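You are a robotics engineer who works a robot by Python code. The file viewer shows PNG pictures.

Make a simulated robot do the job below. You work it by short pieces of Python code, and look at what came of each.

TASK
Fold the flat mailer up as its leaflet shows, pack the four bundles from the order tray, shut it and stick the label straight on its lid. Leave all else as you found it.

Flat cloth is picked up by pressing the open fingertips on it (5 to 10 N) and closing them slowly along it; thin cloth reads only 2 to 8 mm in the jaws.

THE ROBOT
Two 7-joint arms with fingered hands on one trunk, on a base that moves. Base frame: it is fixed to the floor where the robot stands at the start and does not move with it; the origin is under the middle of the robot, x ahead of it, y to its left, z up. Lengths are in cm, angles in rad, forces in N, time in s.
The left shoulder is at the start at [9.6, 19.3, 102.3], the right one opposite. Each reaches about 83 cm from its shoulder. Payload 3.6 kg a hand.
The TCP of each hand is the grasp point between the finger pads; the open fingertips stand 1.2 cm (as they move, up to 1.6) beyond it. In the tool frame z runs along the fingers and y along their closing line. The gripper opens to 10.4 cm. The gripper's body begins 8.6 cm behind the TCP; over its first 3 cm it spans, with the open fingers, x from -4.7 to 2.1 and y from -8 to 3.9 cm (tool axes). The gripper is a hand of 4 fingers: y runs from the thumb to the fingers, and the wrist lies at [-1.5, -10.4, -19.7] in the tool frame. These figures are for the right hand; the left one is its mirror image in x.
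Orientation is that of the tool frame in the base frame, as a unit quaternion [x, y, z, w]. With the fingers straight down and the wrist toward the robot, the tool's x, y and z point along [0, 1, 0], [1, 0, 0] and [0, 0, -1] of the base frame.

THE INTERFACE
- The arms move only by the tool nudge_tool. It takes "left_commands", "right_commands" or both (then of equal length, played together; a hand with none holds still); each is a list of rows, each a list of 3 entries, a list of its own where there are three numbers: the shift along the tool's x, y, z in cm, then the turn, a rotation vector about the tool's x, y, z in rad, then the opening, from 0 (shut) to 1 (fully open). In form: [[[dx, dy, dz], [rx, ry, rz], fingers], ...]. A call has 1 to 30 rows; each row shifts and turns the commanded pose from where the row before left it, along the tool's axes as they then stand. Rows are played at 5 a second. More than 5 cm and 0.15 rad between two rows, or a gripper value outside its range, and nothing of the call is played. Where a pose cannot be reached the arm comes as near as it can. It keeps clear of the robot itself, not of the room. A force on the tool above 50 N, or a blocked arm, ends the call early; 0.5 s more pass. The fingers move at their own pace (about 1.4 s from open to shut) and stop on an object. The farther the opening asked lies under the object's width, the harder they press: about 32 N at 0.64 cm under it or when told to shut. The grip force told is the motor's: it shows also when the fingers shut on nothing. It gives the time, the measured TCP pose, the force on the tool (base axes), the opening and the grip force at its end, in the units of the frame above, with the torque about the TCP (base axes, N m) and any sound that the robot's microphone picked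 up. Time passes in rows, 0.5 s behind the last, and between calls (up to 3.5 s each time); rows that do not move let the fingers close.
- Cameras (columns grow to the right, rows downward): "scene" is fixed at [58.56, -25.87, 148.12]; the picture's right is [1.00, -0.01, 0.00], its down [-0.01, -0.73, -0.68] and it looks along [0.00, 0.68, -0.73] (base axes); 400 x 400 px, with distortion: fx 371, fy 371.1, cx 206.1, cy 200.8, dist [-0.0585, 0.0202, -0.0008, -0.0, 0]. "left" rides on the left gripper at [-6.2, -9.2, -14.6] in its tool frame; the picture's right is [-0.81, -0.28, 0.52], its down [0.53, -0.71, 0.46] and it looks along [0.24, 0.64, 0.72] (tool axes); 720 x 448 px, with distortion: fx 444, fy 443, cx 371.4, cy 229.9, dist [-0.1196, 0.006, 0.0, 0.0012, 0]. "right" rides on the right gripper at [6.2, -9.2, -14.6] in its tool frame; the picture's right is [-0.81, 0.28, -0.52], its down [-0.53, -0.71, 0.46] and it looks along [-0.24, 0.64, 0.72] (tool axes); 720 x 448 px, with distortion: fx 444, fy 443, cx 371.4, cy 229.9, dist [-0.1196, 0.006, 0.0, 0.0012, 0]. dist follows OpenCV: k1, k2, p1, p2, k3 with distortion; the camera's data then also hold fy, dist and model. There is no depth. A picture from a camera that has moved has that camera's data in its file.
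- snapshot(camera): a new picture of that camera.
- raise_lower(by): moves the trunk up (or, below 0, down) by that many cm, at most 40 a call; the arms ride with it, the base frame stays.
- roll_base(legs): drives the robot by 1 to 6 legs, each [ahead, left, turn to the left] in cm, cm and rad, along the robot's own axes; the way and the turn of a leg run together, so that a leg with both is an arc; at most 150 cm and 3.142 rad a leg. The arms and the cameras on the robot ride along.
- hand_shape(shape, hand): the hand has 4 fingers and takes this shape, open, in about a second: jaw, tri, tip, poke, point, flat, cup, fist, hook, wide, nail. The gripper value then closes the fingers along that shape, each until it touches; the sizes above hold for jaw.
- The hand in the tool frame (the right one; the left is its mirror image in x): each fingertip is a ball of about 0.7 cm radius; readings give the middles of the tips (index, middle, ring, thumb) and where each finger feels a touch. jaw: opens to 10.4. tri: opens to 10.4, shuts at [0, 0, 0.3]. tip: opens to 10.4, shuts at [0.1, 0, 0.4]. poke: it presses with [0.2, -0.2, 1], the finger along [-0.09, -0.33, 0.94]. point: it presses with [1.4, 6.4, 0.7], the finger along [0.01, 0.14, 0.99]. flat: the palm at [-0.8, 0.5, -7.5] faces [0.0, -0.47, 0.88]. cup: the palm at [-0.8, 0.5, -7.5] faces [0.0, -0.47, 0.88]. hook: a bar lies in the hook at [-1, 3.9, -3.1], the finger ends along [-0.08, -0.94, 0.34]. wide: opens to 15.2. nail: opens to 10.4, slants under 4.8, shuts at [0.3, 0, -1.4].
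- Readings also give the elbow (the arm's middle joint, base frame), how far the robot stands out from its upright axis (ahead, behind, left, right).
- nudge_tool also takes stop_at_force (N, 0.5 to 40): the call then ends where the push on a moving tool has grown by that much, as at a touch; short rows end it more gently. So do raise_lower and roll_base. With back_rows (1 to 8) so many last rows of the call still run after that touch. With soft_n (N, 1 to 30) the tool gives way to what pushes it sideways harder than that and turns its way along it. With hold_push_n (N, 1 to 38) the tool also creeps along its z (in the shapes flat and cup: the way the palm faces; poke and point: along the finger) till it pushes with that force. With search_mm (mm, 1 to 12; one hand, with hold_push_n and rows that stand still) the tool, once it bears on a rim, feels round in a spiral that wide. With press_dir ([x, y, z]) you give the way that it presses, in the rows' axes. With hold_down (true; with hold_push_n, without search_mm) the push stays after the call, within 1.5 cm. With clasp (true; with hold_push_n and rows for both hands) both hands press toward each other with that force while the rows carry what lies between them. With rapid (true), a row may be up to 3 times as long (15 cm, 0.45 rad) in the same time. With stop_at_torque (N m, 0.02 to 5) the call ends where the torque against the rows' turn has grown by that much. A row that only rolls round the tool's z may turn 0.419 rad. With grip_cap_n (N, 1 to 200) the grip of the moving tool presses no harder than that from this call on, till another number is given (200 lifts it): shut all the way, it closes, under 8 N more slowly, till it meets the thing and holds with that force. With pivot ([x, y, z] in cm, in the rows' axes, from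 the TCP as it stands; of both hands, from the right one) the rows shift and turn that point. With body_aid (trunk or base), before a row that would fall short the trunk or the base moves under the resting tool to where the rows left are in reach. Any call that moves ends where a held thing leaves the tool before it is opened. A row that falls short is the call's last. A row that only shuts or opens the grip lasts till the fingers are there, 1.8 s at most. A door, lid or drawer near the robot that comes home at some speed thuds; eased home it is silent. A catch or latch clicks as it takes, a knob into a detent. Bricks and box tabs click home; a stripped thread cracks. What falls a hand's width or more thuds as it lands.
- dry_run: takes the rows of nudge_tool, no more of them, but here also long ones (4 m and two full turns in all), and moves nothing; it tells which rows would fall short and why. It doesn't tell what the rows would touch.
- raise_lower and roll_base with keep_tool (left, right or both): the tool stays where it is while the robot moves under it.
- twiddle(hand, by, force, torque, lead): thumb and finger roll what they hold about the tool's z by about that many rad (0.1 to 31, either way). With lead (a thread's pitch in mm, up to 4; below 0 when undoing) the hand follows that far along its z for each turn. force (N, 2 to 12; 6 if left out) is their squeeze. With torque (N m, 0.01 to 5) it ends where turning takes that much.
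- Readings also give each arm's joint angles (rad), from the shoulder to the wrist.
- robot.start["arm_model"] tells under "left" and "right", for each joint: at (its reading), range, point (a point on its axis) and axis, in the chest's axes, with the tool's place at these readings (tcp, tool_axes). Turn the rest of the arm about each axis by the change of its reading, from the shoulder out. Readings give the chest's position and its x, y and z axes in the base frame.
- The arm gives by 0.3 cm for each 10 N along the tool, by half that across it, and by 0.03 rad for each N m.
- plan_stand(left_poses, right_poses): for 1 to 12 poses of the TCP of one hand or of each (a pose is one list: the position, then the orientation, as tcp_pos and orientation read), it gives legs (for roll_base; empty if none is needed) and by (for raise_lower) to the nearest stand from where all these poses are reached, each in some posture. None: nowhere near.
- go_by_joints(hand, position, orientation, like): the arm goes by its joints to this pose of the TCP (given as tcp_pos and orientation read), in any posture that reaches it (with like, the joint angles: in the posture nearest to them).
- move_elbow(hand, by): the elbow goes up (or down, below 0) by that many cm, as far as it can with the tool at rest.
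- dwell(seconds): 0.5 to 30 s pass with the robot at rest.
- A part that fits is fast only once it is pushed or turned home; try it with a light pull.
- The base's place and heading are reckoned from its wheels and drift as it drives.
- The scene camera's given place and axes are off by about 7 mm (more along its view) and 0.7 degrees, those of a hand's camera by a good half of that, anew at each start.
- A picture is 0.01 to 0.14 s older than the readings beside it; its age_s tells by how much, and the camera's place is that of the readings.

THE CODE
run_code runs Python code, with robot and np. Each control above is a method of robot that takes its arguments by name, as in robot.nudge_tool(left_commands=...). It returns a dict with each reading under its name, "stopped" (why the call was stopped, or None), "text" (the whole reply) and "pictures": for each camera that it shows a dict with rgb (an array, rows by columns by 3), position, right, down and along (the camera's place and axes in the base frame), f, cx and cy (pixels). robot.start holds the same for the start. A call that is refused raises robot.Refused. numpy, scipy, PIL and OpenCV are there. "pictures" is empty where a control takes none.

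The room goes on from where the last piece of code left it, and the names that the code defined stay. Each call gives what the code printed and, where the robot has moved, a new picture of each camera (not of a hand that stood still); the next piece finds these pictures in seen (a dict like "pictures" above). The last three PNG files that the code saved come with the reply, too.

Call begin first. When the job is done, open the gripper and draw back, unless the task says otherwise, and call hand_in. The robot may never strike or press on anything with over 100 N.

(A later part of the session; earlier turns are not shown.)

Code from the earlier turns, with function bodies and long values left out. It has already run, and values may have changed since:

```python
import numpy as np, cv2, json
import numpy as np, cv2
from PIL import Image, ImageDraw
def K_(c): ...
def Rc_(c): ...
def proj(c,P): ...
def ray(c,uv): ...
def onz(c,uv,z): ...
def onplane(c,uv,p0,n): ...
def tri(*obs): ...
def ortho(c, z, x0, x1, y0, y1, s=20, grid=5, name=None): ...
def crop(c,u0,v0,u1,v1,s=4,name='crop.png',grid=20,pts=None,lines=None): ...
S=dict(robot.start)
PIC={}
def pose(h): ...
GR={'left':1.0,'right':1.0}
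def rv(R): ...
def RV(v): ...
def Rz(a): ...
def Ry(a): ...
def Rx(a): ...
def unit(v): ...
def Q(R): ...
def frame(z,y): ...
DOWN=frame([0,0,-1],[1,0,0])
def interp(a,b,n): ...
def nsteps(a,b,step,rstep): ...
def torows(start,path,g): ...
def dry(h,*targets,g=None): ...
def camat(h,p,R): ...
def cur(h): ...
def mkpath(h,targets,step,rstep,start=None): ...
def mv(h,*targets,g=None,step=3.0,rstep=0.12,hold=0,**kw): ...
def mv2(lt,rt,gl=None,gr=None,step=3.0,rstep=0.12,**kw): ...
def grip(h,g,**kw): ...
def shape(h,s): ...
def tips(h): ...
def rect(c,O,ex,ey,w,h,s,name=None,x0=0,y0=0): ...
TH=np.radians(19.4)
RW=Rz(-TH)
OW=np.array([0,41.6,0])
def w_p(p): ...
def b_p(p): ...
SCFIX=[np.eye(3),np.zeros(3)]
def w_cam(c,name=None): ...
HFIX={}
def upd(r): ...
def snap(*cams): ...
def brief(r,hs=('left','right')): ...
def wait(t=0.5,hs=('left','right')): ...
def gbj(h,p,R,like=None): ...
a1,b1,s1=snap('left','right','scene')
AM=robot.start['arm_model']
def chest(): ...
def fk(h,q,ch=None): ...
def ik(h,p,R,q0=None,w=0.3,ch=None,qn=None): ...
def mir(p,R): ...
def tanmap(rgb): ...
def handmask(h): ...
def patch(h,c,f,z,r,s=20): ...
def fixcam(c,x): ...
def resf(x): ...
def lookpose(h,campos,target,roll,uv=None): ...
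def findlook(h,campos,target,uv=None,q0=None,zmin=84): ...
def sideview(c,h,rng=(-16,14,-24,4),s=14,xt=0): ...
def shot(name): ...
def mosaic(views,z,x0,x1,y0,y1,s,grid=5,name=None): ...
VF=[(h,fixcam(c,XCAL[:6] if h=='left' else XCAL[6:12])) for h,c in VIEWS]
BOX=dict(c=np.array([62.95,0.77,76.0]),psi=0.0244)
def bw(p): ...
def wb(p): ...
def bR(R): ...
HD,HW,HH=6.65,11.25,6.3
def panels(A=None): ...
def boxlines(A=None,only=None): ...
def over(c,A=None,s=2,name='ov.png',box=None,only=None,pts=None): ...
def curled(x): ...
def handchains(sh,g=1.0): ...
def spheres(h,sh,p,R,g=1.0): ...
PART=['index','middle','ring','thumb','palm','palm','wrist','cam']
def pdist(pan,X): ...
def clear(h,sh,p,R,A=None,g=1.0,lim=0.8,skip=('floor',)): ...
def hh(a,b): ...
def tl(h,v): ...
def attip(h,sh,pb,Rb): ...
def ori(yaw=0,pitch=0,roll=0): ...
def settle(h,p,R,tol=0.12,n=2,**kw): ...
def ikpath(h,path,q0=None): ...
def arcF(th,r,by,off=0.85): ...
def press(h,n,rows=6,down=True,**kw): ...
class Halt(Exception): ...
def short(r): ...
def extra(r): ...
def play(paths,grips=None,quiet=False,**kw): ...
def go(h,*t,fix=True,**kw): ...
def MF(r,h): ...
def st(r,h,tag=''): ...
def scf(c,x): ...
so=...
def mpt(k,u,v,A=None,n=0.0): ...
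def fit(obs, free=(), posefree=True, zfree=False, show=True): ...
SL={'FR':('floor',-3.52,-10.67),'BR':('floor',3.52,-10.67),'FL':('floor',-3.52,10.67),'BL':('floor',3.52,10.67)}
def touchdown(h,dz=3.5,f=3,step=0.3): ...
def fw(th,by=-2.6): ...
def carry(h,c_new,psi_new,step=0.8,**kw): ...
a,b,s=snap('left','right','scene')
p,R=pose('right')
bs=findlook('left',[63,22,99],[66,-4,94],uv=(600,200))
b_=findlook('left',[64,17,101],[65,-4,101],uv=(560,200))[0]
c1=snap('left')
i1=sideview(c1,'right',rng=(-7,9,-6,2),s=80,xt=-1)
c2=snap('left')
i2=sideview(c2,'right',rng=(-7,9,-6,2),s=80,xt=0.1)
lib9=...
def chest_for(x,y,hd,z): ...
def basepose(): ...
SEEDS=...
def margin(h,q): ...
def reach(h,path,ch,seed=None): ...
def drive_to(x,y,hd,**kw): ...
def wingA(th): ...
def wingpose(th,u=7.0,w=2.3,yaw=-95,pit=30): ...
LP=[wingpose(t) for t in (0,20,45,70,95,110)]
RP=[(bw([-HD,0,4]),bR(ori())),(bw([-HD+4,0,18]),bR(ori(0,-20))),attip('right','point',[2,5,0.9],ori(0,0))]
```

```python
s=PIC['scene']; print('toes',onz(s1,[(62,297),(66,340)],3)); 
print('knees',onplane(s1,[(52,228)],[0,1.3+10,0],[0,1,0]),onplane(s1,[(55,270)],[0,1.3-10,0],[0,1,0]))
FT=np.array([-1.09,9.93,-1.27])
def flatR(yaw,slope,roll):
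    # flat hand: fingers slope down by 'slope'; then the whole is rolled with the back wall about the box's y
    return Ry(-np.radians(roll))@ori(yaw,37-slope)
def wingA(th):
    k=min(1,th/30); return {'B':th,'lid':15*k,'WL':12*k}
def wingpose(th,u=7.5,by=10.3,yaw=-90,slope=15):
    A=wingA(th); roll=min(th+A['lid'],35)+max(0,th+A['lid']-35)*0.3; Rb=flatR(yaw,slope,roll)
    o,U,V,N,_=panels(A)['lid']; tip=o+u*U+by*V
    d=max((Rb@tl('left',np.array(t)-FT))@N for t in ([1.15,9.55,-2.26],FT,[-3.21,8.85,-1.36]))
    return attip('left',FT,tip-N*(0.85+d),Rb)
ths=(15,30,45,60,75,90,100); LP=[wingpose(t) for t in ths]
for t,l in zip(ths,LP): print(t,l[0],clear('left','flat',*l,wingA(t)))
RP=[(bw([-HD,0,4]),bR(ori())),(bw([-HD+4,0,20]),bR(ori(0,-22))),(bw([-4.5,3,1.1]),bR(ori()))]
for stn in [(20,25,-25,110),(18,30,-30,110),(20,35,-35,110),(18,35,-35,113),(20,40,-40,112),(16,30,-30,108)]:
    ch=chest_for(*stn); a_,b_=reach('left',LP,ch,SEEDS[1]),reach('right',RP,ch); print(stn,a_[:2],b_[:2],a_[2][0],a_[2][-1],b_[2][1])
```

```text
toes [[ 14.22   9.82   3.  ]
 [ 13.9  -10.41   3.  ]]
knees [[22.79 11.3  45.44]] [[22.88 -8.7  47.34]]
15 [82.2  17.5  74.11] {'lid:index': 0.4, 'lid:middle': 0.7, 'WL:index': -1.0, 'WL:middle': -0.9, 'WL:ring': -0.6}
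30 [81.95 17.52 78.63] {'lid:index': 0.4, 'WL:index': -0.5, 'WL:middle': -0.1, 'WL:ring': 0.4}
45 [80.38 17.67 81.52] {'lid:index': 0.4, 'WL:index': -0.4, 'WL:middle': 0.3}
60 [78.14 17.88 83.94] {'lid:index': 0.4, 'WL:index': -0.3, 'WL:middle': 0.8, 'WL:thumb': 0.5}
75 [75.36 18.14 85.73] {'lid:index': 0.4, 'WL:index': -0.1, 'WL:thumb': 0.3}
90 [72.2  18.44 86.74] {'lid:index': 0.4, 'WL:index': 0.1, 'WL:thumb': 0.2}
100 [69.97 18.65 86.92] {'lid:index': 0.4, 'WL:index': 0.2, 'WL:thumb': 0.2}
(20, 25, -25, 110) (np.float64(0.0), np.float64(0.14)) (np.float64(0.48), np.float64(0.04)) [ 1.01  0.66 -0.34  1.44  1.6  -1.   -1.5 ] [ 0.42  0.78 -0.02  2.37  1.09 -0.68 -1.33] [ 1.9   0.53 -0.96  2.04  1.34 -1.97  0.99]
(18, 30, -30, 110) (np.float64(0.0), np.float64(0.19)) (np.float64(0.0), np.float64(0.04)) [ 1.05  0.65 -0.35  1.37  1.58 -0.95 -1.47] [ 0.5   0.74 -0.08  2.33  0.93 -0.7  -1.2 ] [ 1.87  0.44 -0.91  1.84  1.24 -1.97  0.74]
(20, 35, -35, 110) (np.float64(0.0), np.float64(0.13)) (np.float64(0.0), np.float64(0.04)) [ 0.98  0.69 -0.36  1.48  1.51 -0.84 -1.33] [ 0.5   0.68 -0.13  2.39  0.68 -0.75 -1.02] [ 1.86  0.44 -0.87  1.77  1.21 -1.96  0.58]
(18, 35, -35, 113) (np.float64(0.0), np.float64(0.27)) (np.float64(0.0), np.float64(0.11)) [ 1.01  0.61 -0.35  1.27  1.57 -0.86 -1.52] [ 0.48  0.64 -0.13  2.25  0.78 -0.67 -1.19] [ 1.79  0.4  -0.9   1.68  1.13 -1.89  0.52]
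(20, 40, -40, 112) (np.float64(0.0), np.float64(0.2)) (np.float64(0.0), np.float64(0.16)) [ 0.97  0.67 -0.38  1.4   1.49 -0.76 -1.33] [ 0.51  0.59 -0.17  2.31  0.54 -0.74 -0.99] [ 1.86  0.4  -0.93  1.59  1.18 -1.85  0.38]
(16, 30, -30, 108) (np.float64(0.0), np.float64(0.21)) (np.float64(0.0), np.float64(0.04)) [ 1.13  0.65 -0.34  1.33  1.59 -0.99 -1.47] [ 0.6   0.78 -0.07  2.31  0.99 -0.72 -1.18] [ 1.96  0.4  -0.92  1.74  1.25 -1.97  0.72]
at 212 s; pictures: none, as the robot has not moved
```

```python
p,R=pose('left'); go('left',(p+[0,10,3],R),([54,22,103],ori(-20,0)))
go('right',([54,-16,103],DOWN))
shape('right','tri'); shape('left','flat')
drive_to(18,35,-35)
print(S['chest position'],pose('left')[0],pose('right')[0])
```

```text
left at [ 54.12  22.   102.9 ] err [ 0.12 -0.   -0.1 ] F=[-0.16 -0.16  0.7 ] q=[ 1.54  0.9  -0.49  2.13  1.19 -1.72  0.51]
  right at [ 54.12 -15.8  103.05] err [0.12 0.2  0.05] F=[-0.63  0.01  0.  ] q=[ 1.92  0.95 -0.98  2.21  1.12 -1.73  1.09]
right tri None [[0.69, 5.81, 0.34], [-0.89, 5.51, 0.38], [-2.4, -0.67, -5.46], [0.09, -5.8, 0.24]]
left flat None [[-1.22, 9.46, -2.38], [1.14, 10.0, -1.33], [3.27, 9.56, -2.16], [-4.78, 5.04, -4.47]]
t=229.2 stop=None
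  left p=[ 69.42  21.2  102.96] F=[0.52 0.56 0.2 ] T=[ 0.01 -0.01  0.02] w=0.00 gf=0.1
  right p=[ 46.65  -8.98 103.09] F=[ 0.22 -0.29 -0.1 ] T=[ 0.01 -0.01  0.01] w=10.30 gf=0.0
base [ 17.6  34.1 -36.2] stands out [60.8, 27.0, 50.7, 50.5]
[ 22.54  30.55 113.94] [ 69.42  21.2  102.96] [ 46.65  -8.98 103.09]
at 229 s; pictures: scene, right, left
```

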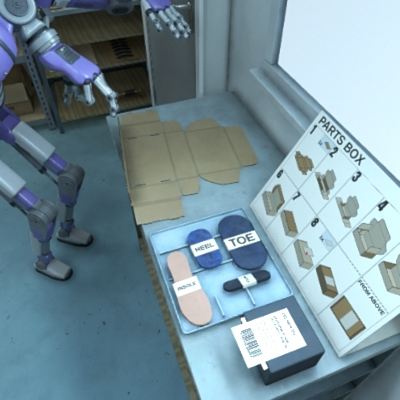

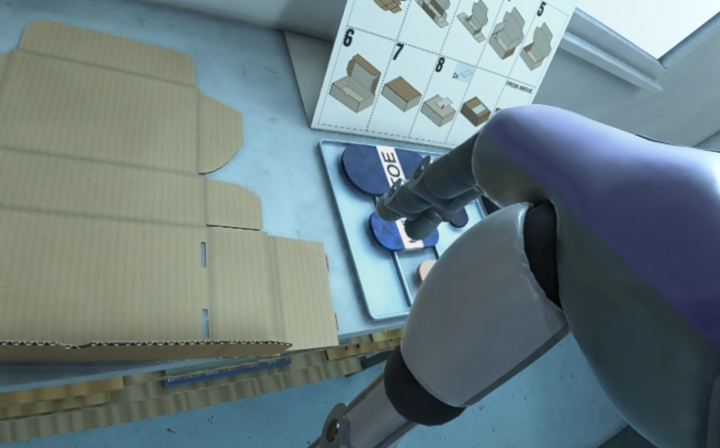

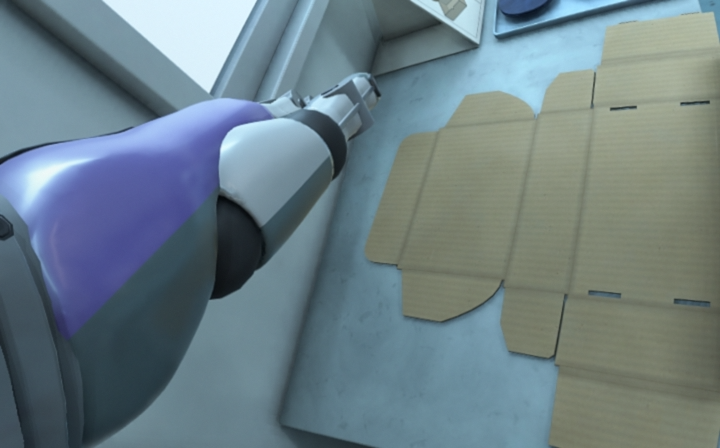

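```python
lib10 = r'''
RW0=Rz(-TH); OW0=np.array([0,41.6,0])
def w_cam(c,name=None):
    c=dict(c)
    if name=='scene':
        c['position']=RW0@c['position']-OW0+SCFIX[1]
        for k in ('right','down','along'): c[k]=SCFIX[0]@RW0@np.array(c[k])
        return c
    c['position']=w_p(c['position'])
    for k in ('right','down','along'): c[k]=RW@np.array(c[k])
    M=Rc_(c).T; c['position']=c['position']+M@HFIX[name][1]; M=M@HFIX[name][0]
    c.update(right=M[:,0],down=M[:,1],along=M[:,2]); return c
def basepose():
    x,y,h=S['robot x, y, heading']; p=w_p([x,y,0]); return p[0],p[1],np.degrees(h+np.arctan2(RW[1,0],RW[0,0]))
def reframe(c_seen,psi_seen,c_true,psi_true):
    global RW,OW
    D=Rz(psi_true-psi_seen); cs=np.r_[c_seen[:2],0]; ct=np.r_[c_true[:2],0]
    RW=D@RW; OW=D@(OW+cs)-ct
    print('drift',ct-cs,'%.2f deg'%np.degrees(psi_true-psi_seen)); upd(robot.dwell(seconds=0.5))
def reloc(obs):
    c0,p0=BOX['c'].copy(),BOX['psi']; fit(obs); c1,p1=BOX['c'].copy(),BOX['psi']; BOX['c'],BOX['psi']=c0,p0; reframe(c1,p1,c0,p0)
'''
open('lib10.py','w').write(lib10); exec(lib10)
a,b=snap('left','right'); over(a,name='oa.png'); over(b,name='ob.png');
```

```text
at 229 s; pictures: oa.png, ob.png
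```

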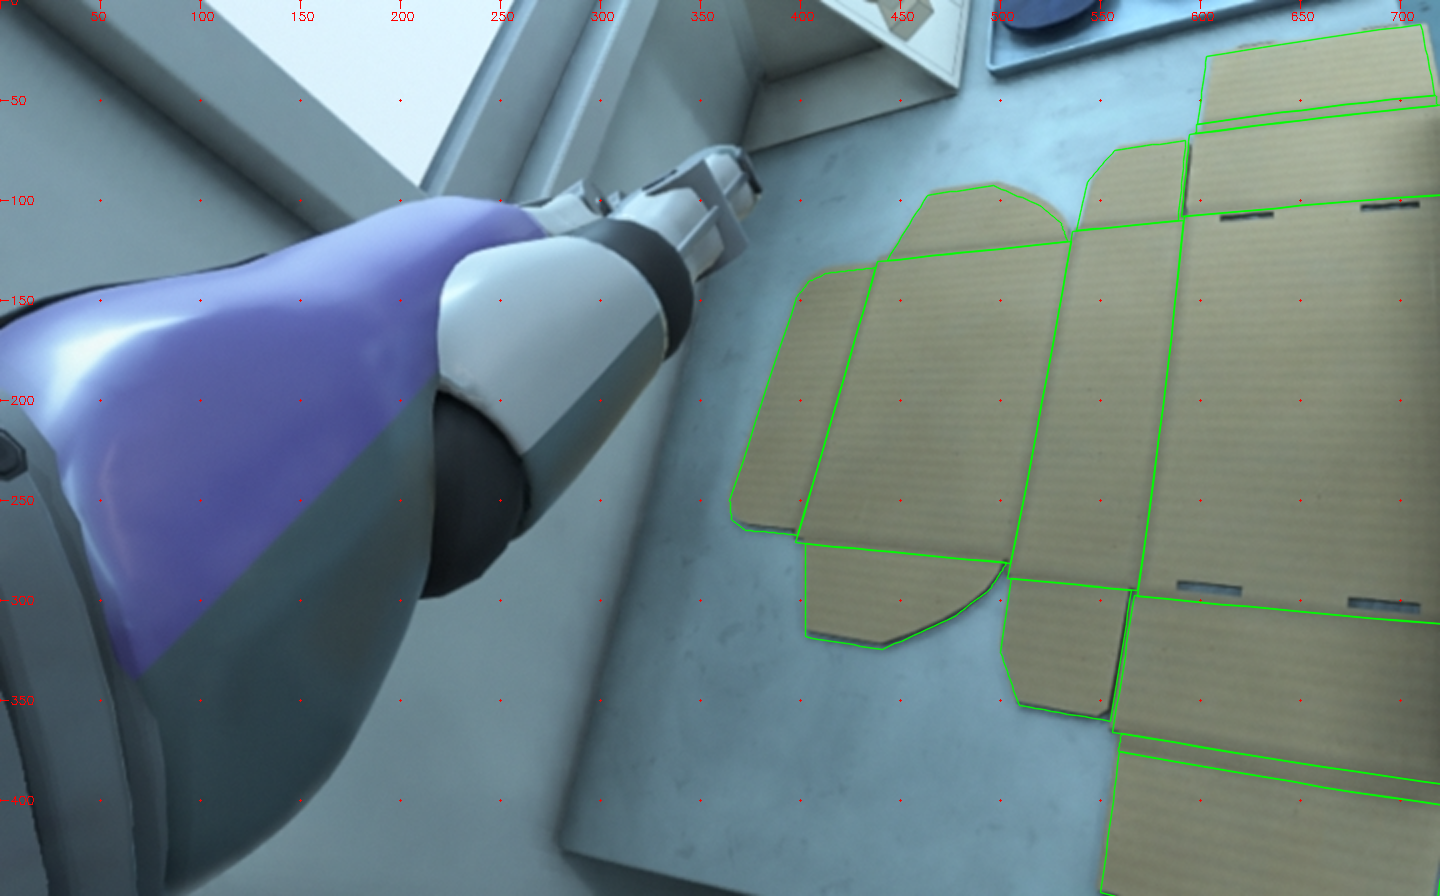

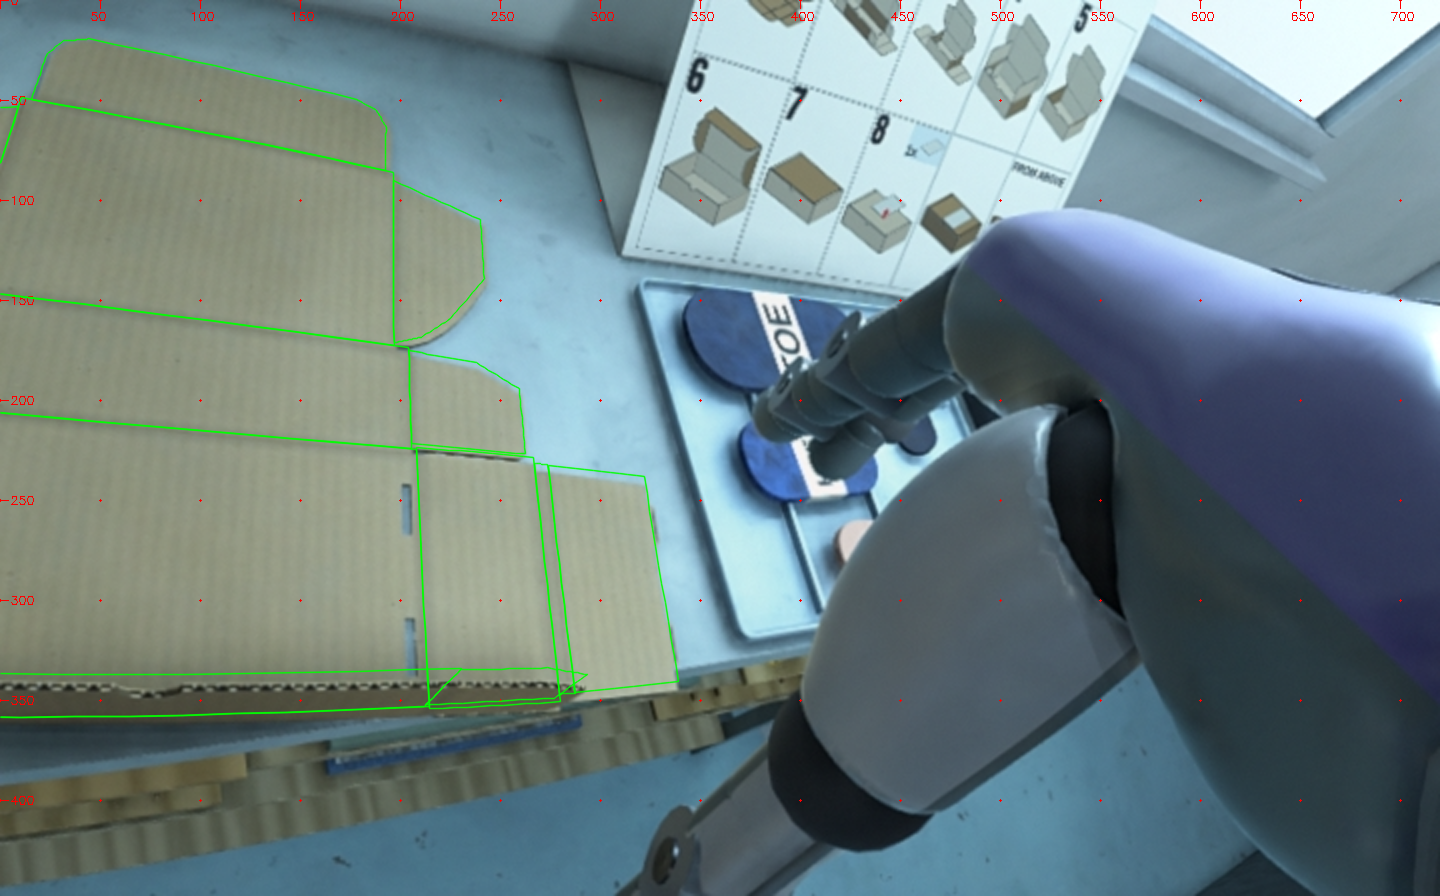

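```python
fit([(a,SL['BL']+(.15,),(604.5,293.5)),(a,SL['FL']+(.15,),(692,302)),(a,SL['BR']+(.15,),(623,108)),(a,SL['FR']+(.15,),(694.5,102.5)),(a,('WL',5.4,5.8),(440.5,322)),(a,('WL',5.4,10.5),(403,316.5)),
     (b,SL['BR']+(.15,),(203,254.5)),(b,('R3',5.95,6.1),(322.5,242)),(b,('R3',5.95,-6.1),(339,345)),(b,('WR',5.4,10.5),(241.5,112)),(b,('F',6.3,-10),('F',6.3,10),(20,343)),(b,('F',6.3,-10),('F',6.3,10),(200,342))],free=['F'])
src=open('lib6.py').read()
i=src.index('def clear('); j=src.index('ZT=75.87')
exec(src[i:j].replace("d=np.hypot(np.maximum(edge-X[:,0],0),np.maximum(X[:,2]-ZT,0))-r","d=np.linalg.norm([np.maximum(edge-X[:,0],0),np.maximum(X[:,1]-(26.6+0.0244*(X[:,0]-51)),0),np.maximum(X[:,2]-ZT,0)],axis=0)-r"))
LW=attip('left',FT,[20.6,19,1.5],flatR(-90,14,0)); LI=attip('left',FT,[20.6,10.0,1.4],flatR(-90,14,0))
print(clear('left','flat',*LW,lim=1.5),clear('left','flat',*LI,lim=1.5,skip=tuple(panels())))
T=[(LW[0]+[-4,3,14],LW[1]),(LW[0]+[0,0,4],LW[1]),LW]
print(dry('left',*T,LI))
PG=(bw([-HD,0,4.0]),bR(ori(0,0))); print(dry('right',(PG[0]+[0,0,9],PG[1]),PG))
```

```text
fit c [59.2   0.58 76.05] psi -6.12 deg {'F': np.float64(87.0)} res [ 0.1  0.6  0.3  0.7  0.5 -0.2  1.   0.1  0.3  0.3 -0.4 -0.9  0.7 -1.3  0.2 -0.6 -0.3 -0.6  0.5 -0.1 -0.   0. ]
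{'table:middle': 0.8, 'table:ring': 0.5} {'table:middle': 0.8, 'table:ring': 0.4}
every row is in reach
left fingertips at the last pose, as now bent (base frame): [[57.2, 74.2, 78.4], [59.7, 73.6, 78.3], [61.6, 75.0, 78.4], [53.4, 77.9, 78.9]]
every row is in reach
right fingertips at the last pose, as now bent (base frame): [[40.8, 60.1, 79.7], [41.4, 58.3, 79.6], [35.3, 55.4, 85.5], [29.6, 56.5, 79.8]]
at 229 s; pictures: scene
```

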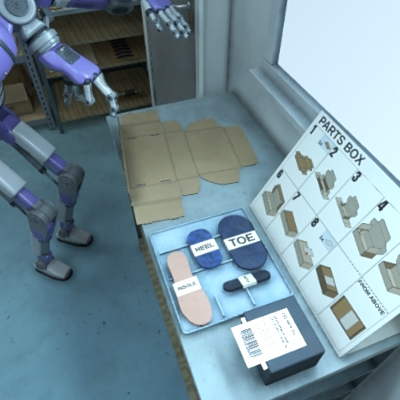

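```python
go('left',*T[:2]); go('left',LW,step=1,stop_at_force=5)
shape('right','jaw')
go('right',(PG[0]+[0,0,9],PG[1]),g=0.45); go('right',PG,step=1,stop_at_force=6)
grip('right',0.0,grip_cap_n=12)
a,b,s=snap('left','right','scene'); over(s,s=6,box=(90,80,290,240),name='os.png');
```

```text
!! ['the left wrist leant on something, up to 30 N', 'heard: thud', 'stops so far: 1', 'stopped in row 8 (left hand): the arm was blocked (hand on something outside); the commanded pose is now the measured one']
t=231.9 stop=stopped in row 8 (left hand): the arm was blocked (hand on something outside); the commanded pose is now the measured one
  left p=[75.42 27.37 90.2 ] F=[-0.7  -0.18 -0.2 ] T=[ 0.03 -0.03  0.  ] w=0.00 gf=0.1
  ! the left wrist leant on something, up to 30 N
  ! heard: thud
  ! stops so far: 1
  ! stopped in row 8 (left hand): the arm was blocked (hand on something outside); the commanded pose is now the measured one
Traceback (most recent call last):
  File "code47", line 2, in <module>
    go('left',*T[:2]); go('left',LW,step=1,stop_at_force=5)
    ~~^^^^^^^^^^^^^^^
Halt: move of left ended early
at 232 s; pictures: scene, left
```

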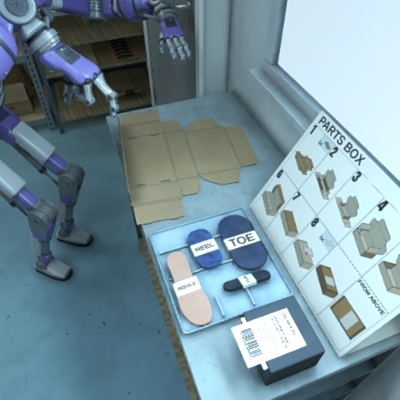

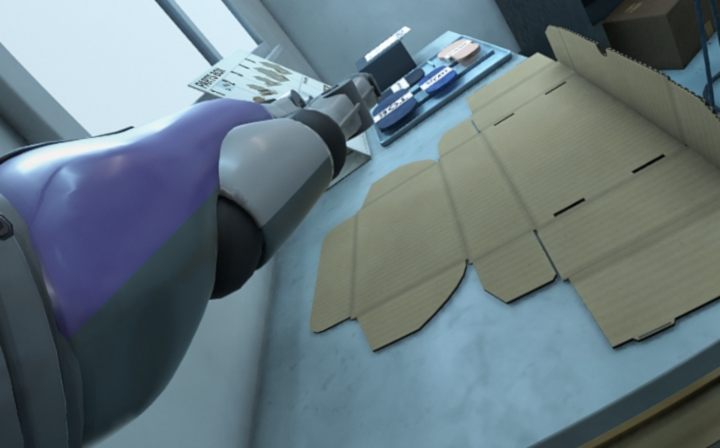

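```python
import glob
fs=sorted(glob.glob('pics/*')); print(len(fs),fs[:12],fs[-6:])
_,_,pts=fk('left',S['left_joint angles']); print(pts); print(S['left_joint angles'])
crop(s1,120,0,280,130,s=7,name='os.png',grid=10);
```

```text
330 ['pics/000_left.json', 'pics/000_left.png', 'pics/000_right.json', 'pics/000_right.png', 'pics/000_scene.json', 'pics/000_scene.png', 'pics/001_left.json', 'pics/001_left.png', 'pics/001_right.json', 'pics/001_right.png', 'pics/001_scene.json', 'pics/001_scene.png'] ['pics/221_left.json', 'pics/221_left.png', 'pics/221_right.json', 'pics/221_right.png', 'pics/221_scene.json', 'pics/221_scene.png']
[[ 31.28  39.6  112.92]
 [ 35.3   45.09 112.92]
 [ 40.96  50.98 108.35]
 [ 56.42  62.98  98.22]
 [ 64.56  57.92  99.43]
 [ 77.29  44.03 104.76]
 [ 77.2   39.36 101.85]]
[0.77, 1.045, -0.054, 1.759, 1.803, -1.107, -0.833]
at 232 s; pictures: os.png
```

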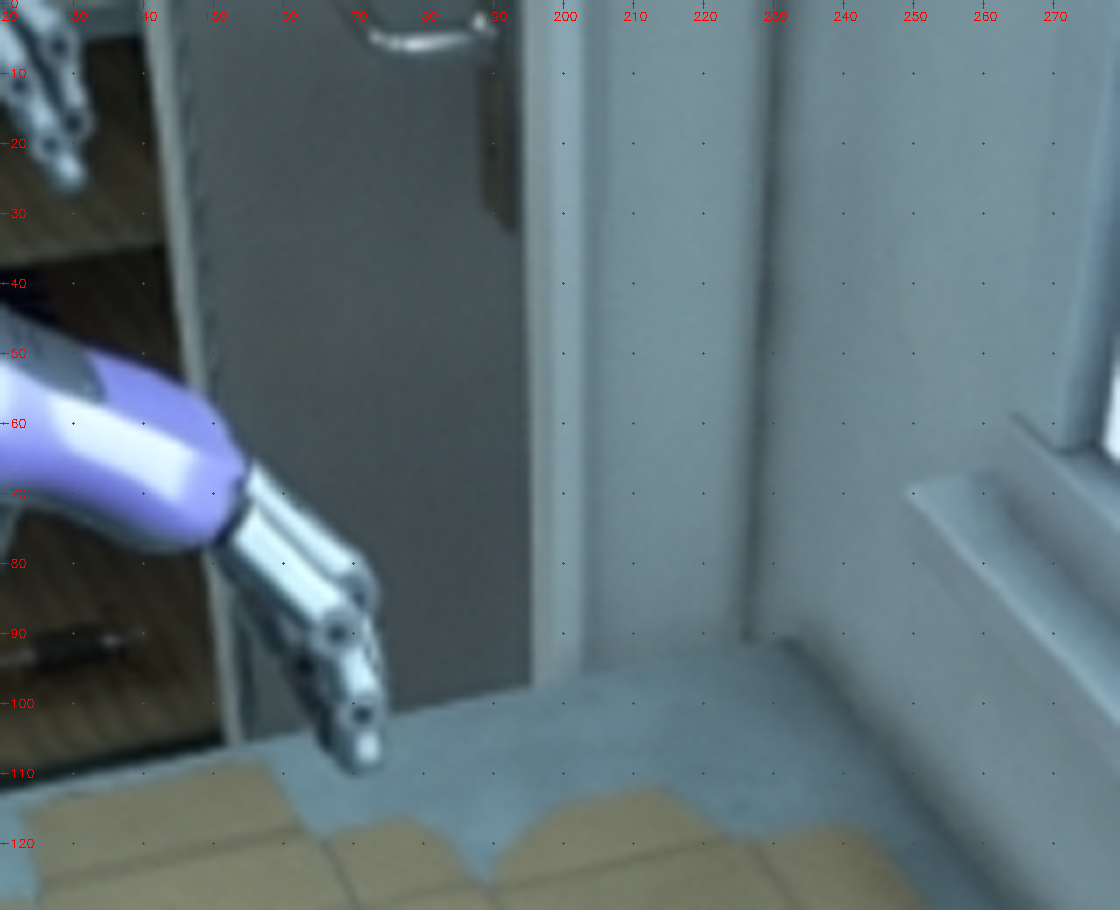

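```python
lf=sorted(glob.glob('pics/*_left.json'))[:10]
print(open(lf[1]).read()[:600])
ims=[]
for f in lf:
    im=np.array(Image.open(f.replace('.json','.png')).convert('RGB')); im=cv2.resize(im,(360,224)); cv2.putText(im,f[5:8],(5,20),0,.7,(255,255,0),2); ims.append(im)
Image.fromarray(np.vstack([np.hstack(ims[:5]),np.hstack(ims[5:10])])).save('m.png')
```

```text
{"position": [29.92, 36.38, 112.25], "right": [-0.2741, -0.8108, -0.5172], "down": [-0.7139, 0.5319, -0.4556], "along": [0.6444, 0.2443, -0.7246], "f": 444.0, "cx": 371.4, "cy": 229.9, "fy": 443.0, "dist": [-0.1196, 0.006, 0.0, 0.0012, 0], "model": "radial", "age_s": 0.053}
at 232 s; pictures: m.png
```

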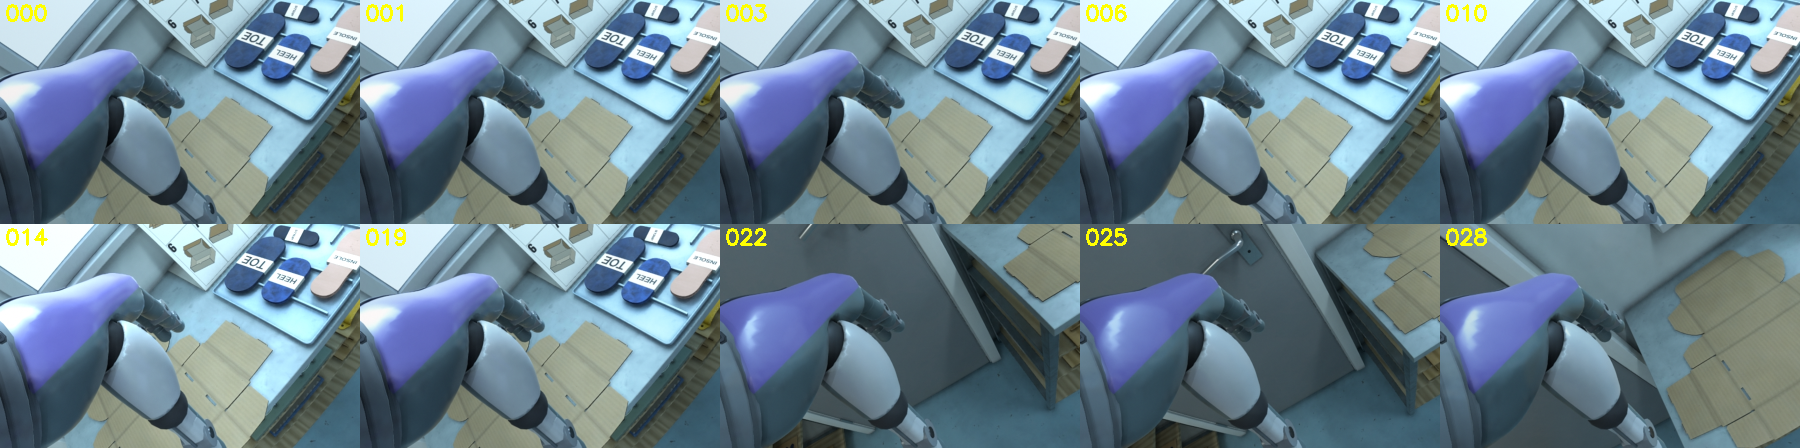

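```python
def loadpic(n,h):
    c=json.load(open('pics/%s_%s.json'%(n,h))); c={k:(np.array(v) if isinstance(v,list) else v) for k,v in c.items()}; c['rgb']=np.array(Image.open('pics/%s_%s.png'%(n,h)).convert('RGB')); return w_cam(c,h)
c22,c25=loadpic('022','left'),loadpic('025','left'); s1f=scf(s1,so.x)
print('lever corner',tri((c25,(320,38)),(s1f,(188,3))))
print('lever end',tri((c25,(250,98)),(c22,(160,27))), tri((c22,(160,27)),(s1f,(172,4))))
print('plate bottom',tri((c25,(343,82)),(s1f,(193,33))), tri((c25,(343,82)),(c22,(285,13))))
print('door foot',onz(c22,[(540,277),(390,360),(560,270),(305,415)],0))
print('table leg',onz(c22,[(660,372)],0))
print('scene rays: corner',onz(s1f,[(226,90),(203,95),(195,97),(152,105)],76))
```

```text
lever corner (array([ 86.  ,  44.7 , 101.51]), array([1.34, 1.34]))
lever end (array([ 81.16,  54.98, 101.85]), array([0.46, 0.46])) (array([ 83.68,  56.09, 100.24]), array([1.04, 1.04]))
plate bottom (array([88.47, 46.11, 91.72]), array([0.11, 0.11])) (array([88.21, 46.11, 92.  ]), array([0.01, 0.01]))
door foot [[ 86.98  38.1    0.  ]
 [ 87.16  86.12   0.  ]
 [ 85.87  32.82   0.  ]
 [ 84.24 118.95  -0.  ]]
table leg [[52.84 26.79  0.  ]]
scene rays: corner [[95.53 29.31 76.  ]
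 [86.31 28.8  76.  ]
 [83.13 28.47 76.  ]
 [67.16 28.52 76.  ]]
at 232 s; pictures: none, as the robot has not moved
```

```python
p,R=pose('left'); go('left',(p+[-9,0,0],R),step=1.5)
lib11 = r'''
ROOM={'table':([51.4,-80,0],[99,27.2,76]),'wall':([97.5,-200,0],[120,200,250]),'sill':([91.5,-200,88],[99,19,97]),'door':([85.3,31,0],[120,200,250]),'handle':([80,42.5,97.5],[88,58,105.5]),
      'tray':([52,-60,76],[78,-27,80.5]),'disp':([62,-75,76],[81,-59,85.5])}
def roomdist(X):
    out={k:np.linalg.norm(np.maximum(np.maximum(np.array(a)-X,X-np.array(b)),0),axis=1) for k,(a,b) in ROOM.items()}
    n=np.array([-0.864,0,0.503]); dn=(X-[79.3,0,76])@n
    out['leaflet']=np.linalg.norm([np.maximum(dn,0),np.maximum(X[:,1]+26,0),np.maximum(-70-X[:,1],0),np.maximum(X[:,2]-103,0)],axis=0)
    return out
def armsph(h,q,ch=None):
    _,_,P=fk(h,q,ch); X=np.vstack([np.linspace(P[2],P[3],6),np.linspace(P[3],P[4],3),np.linspace(P[4],P[4]*.35+P[5]*.65,5),P[5:6]]); return X,np.r_[[7]*6,[6.5]*3,[7.2]*5,6]
def check(h,sh,targets,A=None,g=None,start=None,q0=None,ch=None,lim=2.0,boxlim=0.6,step=2.5,skip=('floor',),verbose=True):
    path=mkpath(h,targets,step,0.15,start); g=GR[h] if g is None else g; q=np.array(S[h+'_joint angles']) if q0 is None else q0; out={}; worst=0; mg=9
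    def note(k,v,i):
        if k not in out or v<out[k][0]: out[k]=(round(float(v),1),i)
    for i,(p,R) in enumerate(path):
        q,ep,er=ik(h,p,R,q,w=0.1,ch=ch); worst=max(worst,ep+30*er); mg=min(mg,margin(h,q))
        X,r=armsph(h,q,ch)
        for k,d in roomdist(X).items():
            if (d-r).min()<lim+1: note('ARM/'+k,(d-r).min(),i)
        Ai=A(i/max(1,len(path)-1)) if callable(A) else A
        for k,pan in panels(Ai).items():
            d=(pdist(pan,wb(X))-r).min()
            if d<lim: note('ARM/'+k,d,i)
        X,r,lab=spheres(h,sh,p,R,g)
        for k,d in roomdist(X).items():
            d=d-r
            if k!='table' and d.min()<lim: note(k+':'+PART[lab[d.argmin()]],d.min(),i)
        for k,v in clear(h,sh,p,R,Ai,g,boxlim,skip).items(): note(k,v,i)
    if verbose: print('check %s n=%d reach err %.2f margin %.2f qend %s'%(h,len(path),worst,mg,q),out)
    return q
'''
open('lib11.py','w').write(lib11); exec(lib11)
exec(src[i:j].replace("d=np.hypot(np.maximum(edge-X[:,0],0),np.maximum(X[:,2]-ZT,0))-r","d=np.linalg.norm([np.maximum(edge-X[:,0],0),np.maximum(X[:,1]-(26.6+0.0244*(X[:,0]-51)),0),np.maximum(X[:,2]-ZT,0)],axis=0)-r")) if False else None
print('sill',tri((s1f,(249,70)),(VF[0][1],(441,17))))
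LW=attip('left',FT,[19.5,19,1.5],flatR(-70,14,0)); LI=attip('left',FT,[22.3,10.0,1.4],flatR(-70,14,0))
check('left','flat',[(LW[0]+[-3,0,6],LW[1]),LW,LI],skip=tuple(panels()))
s=snap('scene'); Image.fromarray(np.hstack([crop(s1,140,0,220,60,s=7,name=None,grid=0),crop(s,140,0,220,60,s=7,name=None,grid=0)])).save('m.png')
```

```text
!! ['stops so far: 1']
  !! ['stops so far: 1']
  !! ['stops so far: 1']
  left at [66.38 27.29 90.31] err [-0.04 -0.08  0.11] F=[-0.42 -0.59 -0.1 ] q=[ 0.37  1.1   0.19  2.14  1.72 -0.95 -0.64]
sill (array([93.14,  7.33, 94.59]), array([0.66, 0.66]))
check left n=13 reach err 0.00 margin 0.41 qend [ 0.87  0.59 -0.29  1.36  1.4  -0.76 -0.92] {'table:ring': (0.4, 11), 'ARM/door': (2.7, 12)}
at 235 s; pictures: scene, left, m.png
```

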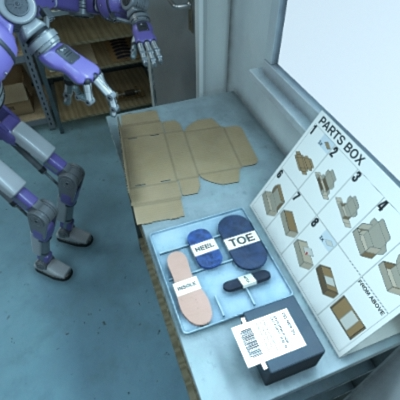

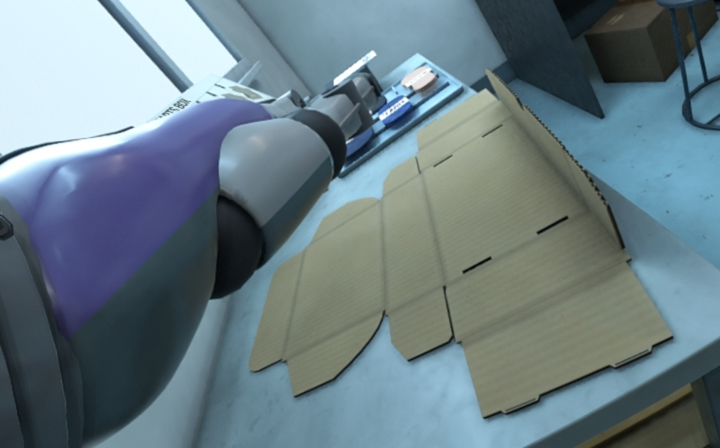

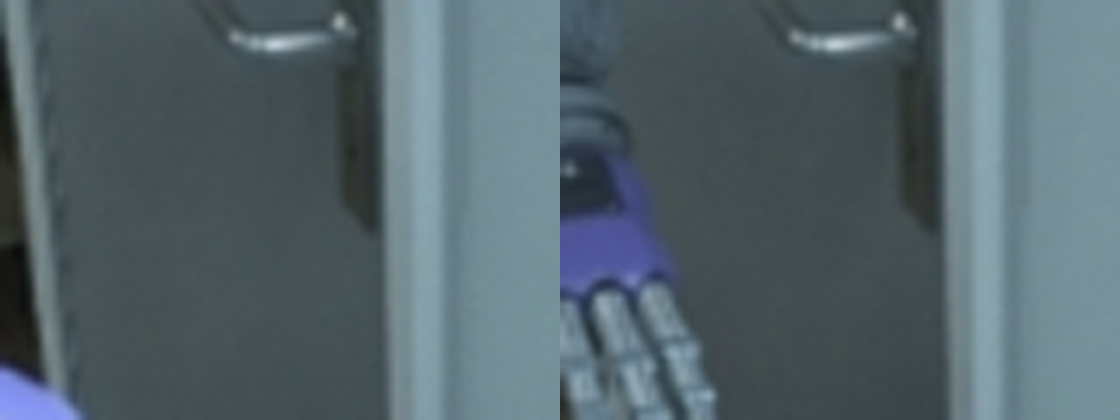

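```python
def extra(r):
    std=('time_s','left_','right_','trunk travel','robot x','stands out','chest ','left joints allow','right joints allow','stops so far')
    return [l for l in r['text'].split('\n') if l.strip() and not l.startswith(std)]
LW=attip('left',FT,[18.5,19,1.5],flatR(-66,14,0)); LI=attip('left',FT,[22.0,10.0,1.4],flatR(-66,14,0))
check('left','flat',[(LW[0]+[-3,0,6],LW[1]),LW,LI],skip=tuple(panels()),lim=4)
go('left',(LW[0]+[-3,0,6],LW[1]),step=2,rstep=0.08); go('left',LW,step=1,stop_at_force=5)
print(fk('left',S['left_joint angles'])[2][3:6])
shape('right','jaw')
check('right','jaw',[(PG[0]+[0,0,9],PG[1]),PG],g=0.45)
go('right',(PG[0]+[0,0,9],PG[1]),g=0.45); go('right',PG,step=1,stop_at_force=6)
grip('right',0.0,grip_cap_n=12)
a,b,s=snap('left','right','scene'); over(s,s=6,box=(90,80,290,240),name='os.png');
```

```text
check left n=13 reach err 0.00 margin 0.40 qend [ 0.82  0.58 -0.28  1.45  1.27 -0.7  -0.76] {'table:ring': (0.4, 11), 'ARM/door': (4.7, 12)}
  left at [73.   25.28 78.48] err [ 0.07 -0.11 -0.02] F=[-0.85  0.3  -0.4 ] q=[ 0.43  0.87 -0.06  1.9   1.34 -0.67 -0.56]
  left at [76.04 25.51 72.47] err [ 0.11  0.12 -0.03] F=[-0.29 -0.53  0.3 ] q=[ 0.53  0.77 -0.13  1.63  1.49 -0.65 -0.88]
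[[50.06 60.82 90.17]
 [57.97 55.94 87.53]
 [72.   42.32 86.39]]
right jaw None [[0.57, 5.8, 0.29], [-1.12, 5.89, 0.37], [-2.8, 5.04, 0.2], [0.01, -5.94, 0.16]]
check right n=12 reach err 0.00 margin 0.26 qend [ 1.49  0.77 -1.3   2.11  0.65 -1.16  0.82] {}
  right at [52.59  1.13 88.89] err [-0.   -0.16 -0.16] F=[-0.82  0.08 -0.2 ] q=[ 1.64  0.79 -1.19  2.2   0.86 -1.32  0.81]
  right at [52.59  1.16 80.12] err [-0.   -0.13  0.07] F=[-0.23 -0.34 -0.1 ] q=[ 1.48  0.78 -1.29  2.11  0.64 -1.16  0.81]
t=253.4 stop=None
  right p=[52.59  1.17 80.11] F=[ 0.38 -0.13 -0.4 ] T=[-0.04 -0.01  0.07] w=0.04 gf=11.7
  ! left_mean force: [-0.02, 0.14, -0.02]
  ! right_mean force: [-0.17, 0.02, 0.21]
  ! right_touch: [[0.65, 0.23, 0.36], [-1.11, 0.2, 0.3], [-2.71, 0.04, 0.06], [0.06, -0.19, 0.34]]
  ! stops so far: 1
at 253 s; pictures: scene, right, left, os.png
```

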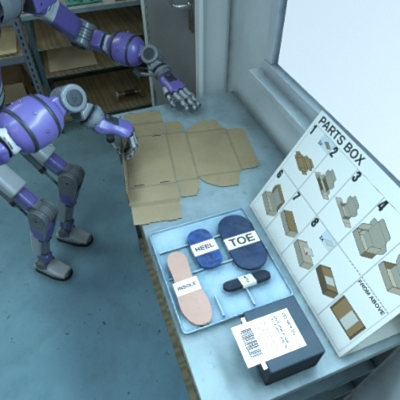

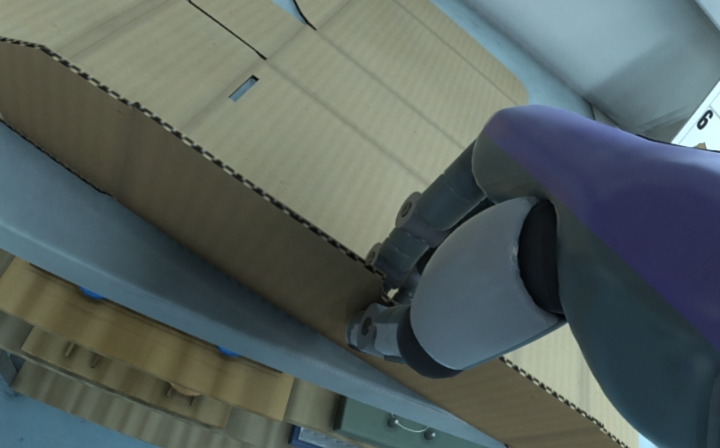

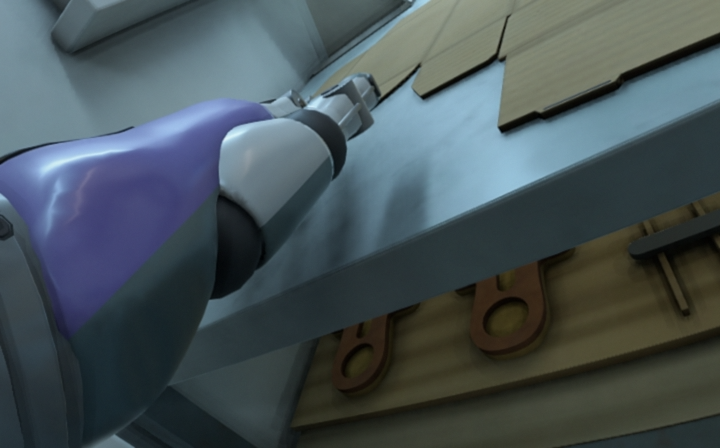

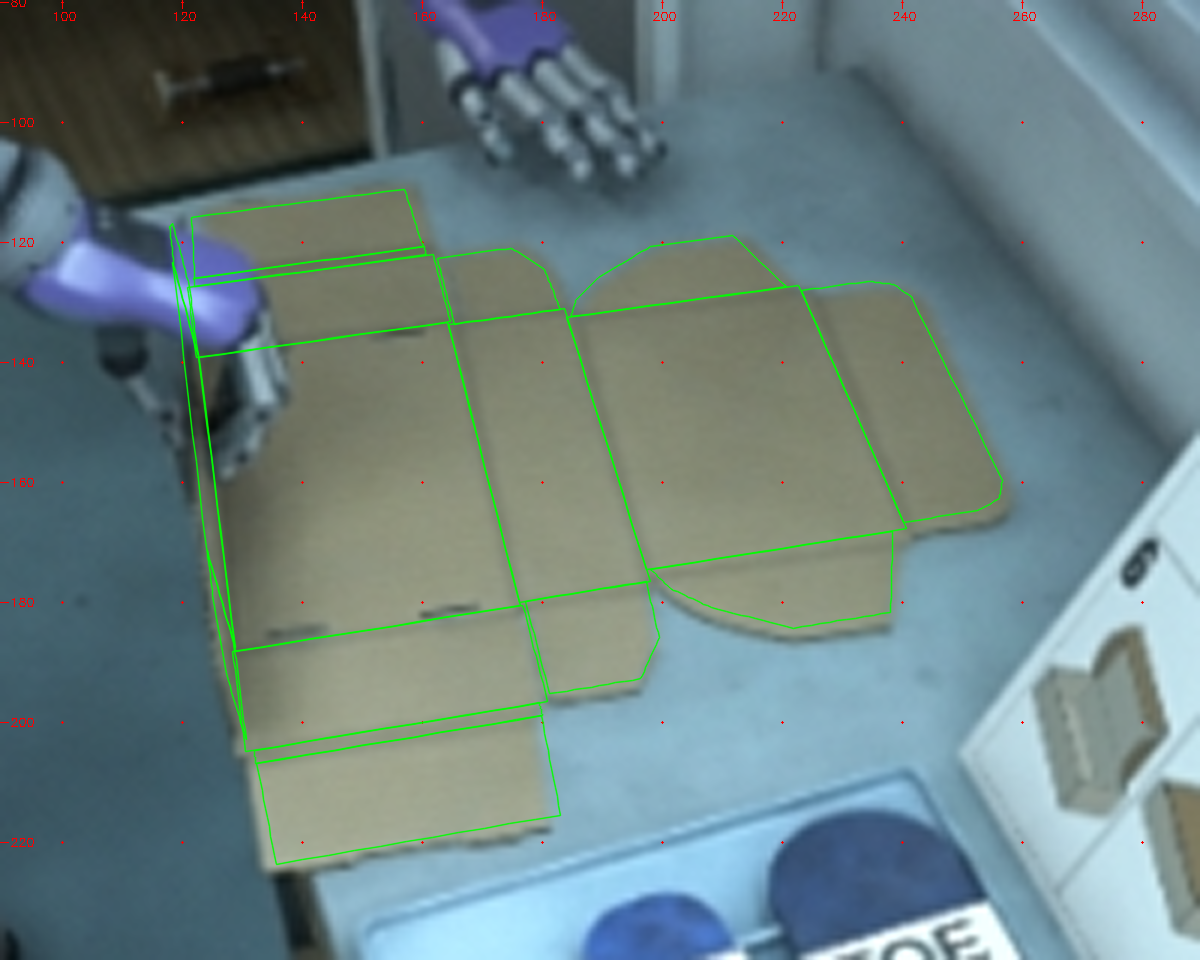

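```python
BOX['psi']=np.radians(-7.4); BOX['c'][:2]=[59.15,0.4]
G0=pose('right')
def liftpose(al,k=0.7):
    ax=Rz(BOX['psi'])@[0,1,0]; piv=bw([31.6,0,0]); return piv+RV(ax*np.radians(al))@(G0[0]-piv),RV(ax*np.radians(al*k))@G0[1]
T=[liftpose(t) for t in (5,10,15,20,25)]; print(T[-1][0]); check('right','jaw',T,skip=tuple(panels()))
r=mv('right',*T,step=1.0,hold=2)
a,b,s=snap('left','right','scene'); crop(s,90,60,290,240,s=6,name='os.png');
```

```text
[57.84  0.49 95.87]
check right n=10 reach err 0.00 margin 0.38 qend [ 1.92  0.47 -1.16  1.71  1.23 -1.63  0.61] {}
t=257.9 stop=None
  right p=[57.94  0.37 96.01] F=[-0.12  0.26 -0.5 ] T=[0.05 0.03 0.  ] w=0.05 gf=11.9
  ! left_mean force: [0.31, 0.15, 0.28]
  ! right_mean force: [0.08, -0.14, -1.07]
  ! right_touch: [[0.72, 0.16, 0.32], [-1.04, 0.04, 0.25], [-2.63, -0.07, 0.01], [-0.01, -0.19, 0.29]]
  ! stops so far: 1
  right err p=[ 0.1  -0.12  0.14] r=[ 0.  0. -0.] q=[ 1.92  0.47 -1.17  1.7   1.24 -1.62  0.61]
at 258 s; pictures: scene, right, os.png
```

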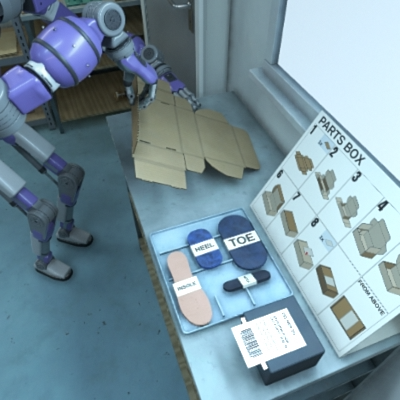

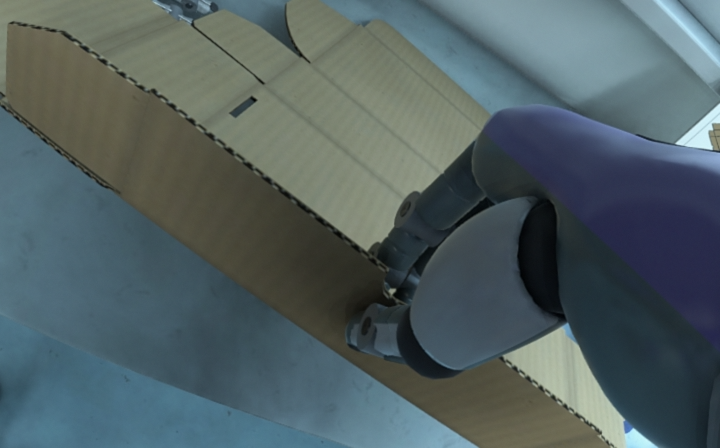

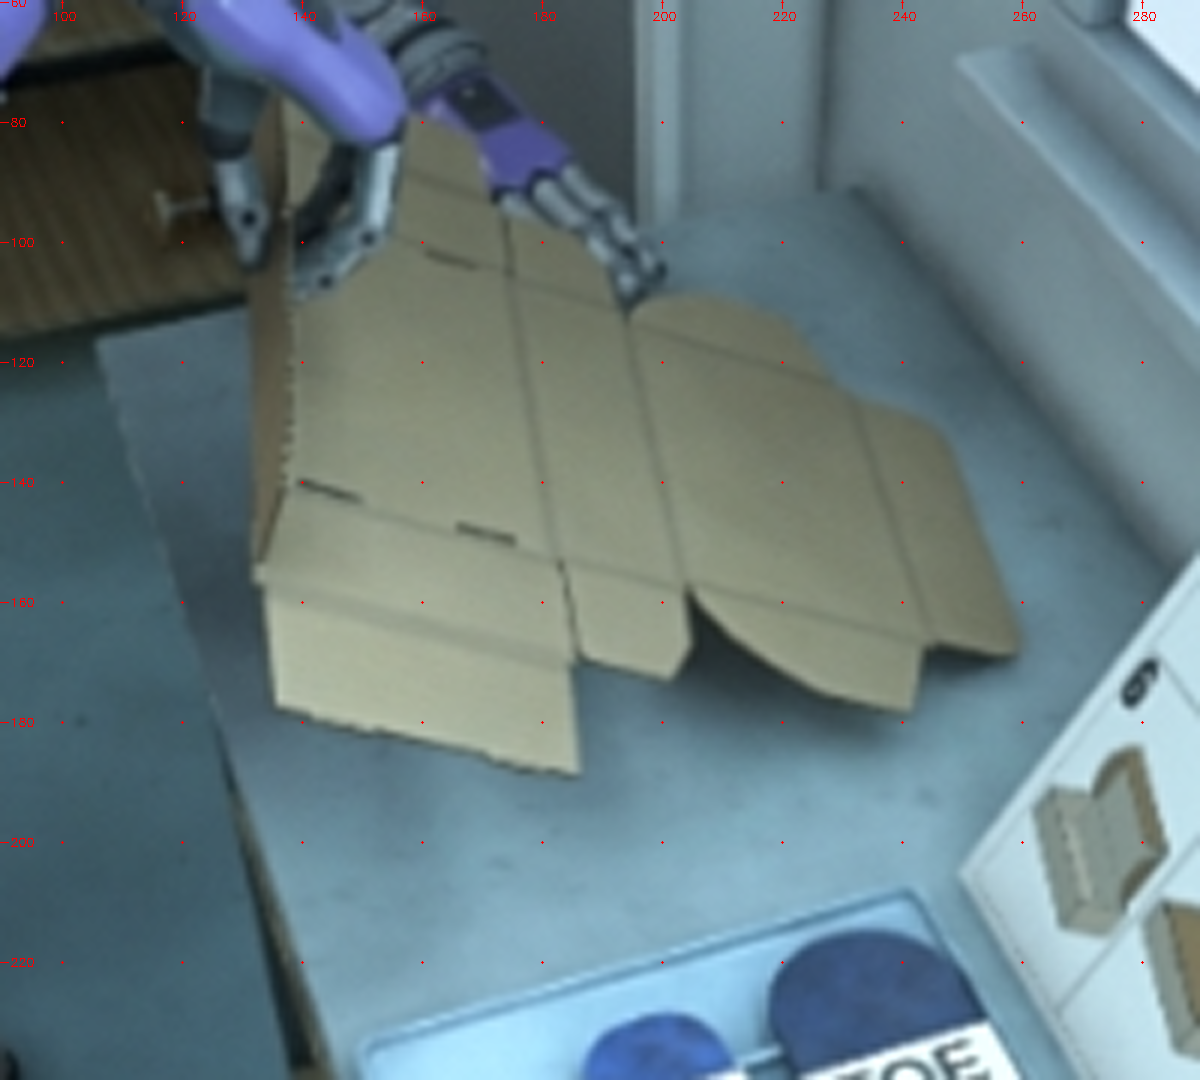

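```python
crop(a,280,0,720,260,s=3,name='oa.png')
for nm,uv in [('wing near corner',(209,109.3)),('wing far corner',(221,113))]:
    print(nm,wb(onplane(s,[uv],bw([0,15.6,0]),Rz(BOX['psi'])@[0,1,0])))
for nm,uv in [('R wing near corner',(227,175)),('R wing far corner',(241.3,177.7))]:
    print(nm,wb(onplane(s,[uv],bw([0,-15.6,0]),Rz(BOX['psi'])@[0,1,0])))
print(wb(tips('left')))
```

```text
wing near corner [[22.04 15.6   4.3 ]]
wing far corner [[26.13 15.6   2.32]]
R wing near corner [[ 20.31 -15.6    3.83]]
R wing far corner [[ 24.45 -15.6    2.02]]
[[15.76 19.42  2.48]
 [18.36 19.39  2.31]
 [19.94 21.19  2.49]
 [11.31 22.25  2.93]]
at 258 s; pictures: oa.png
```

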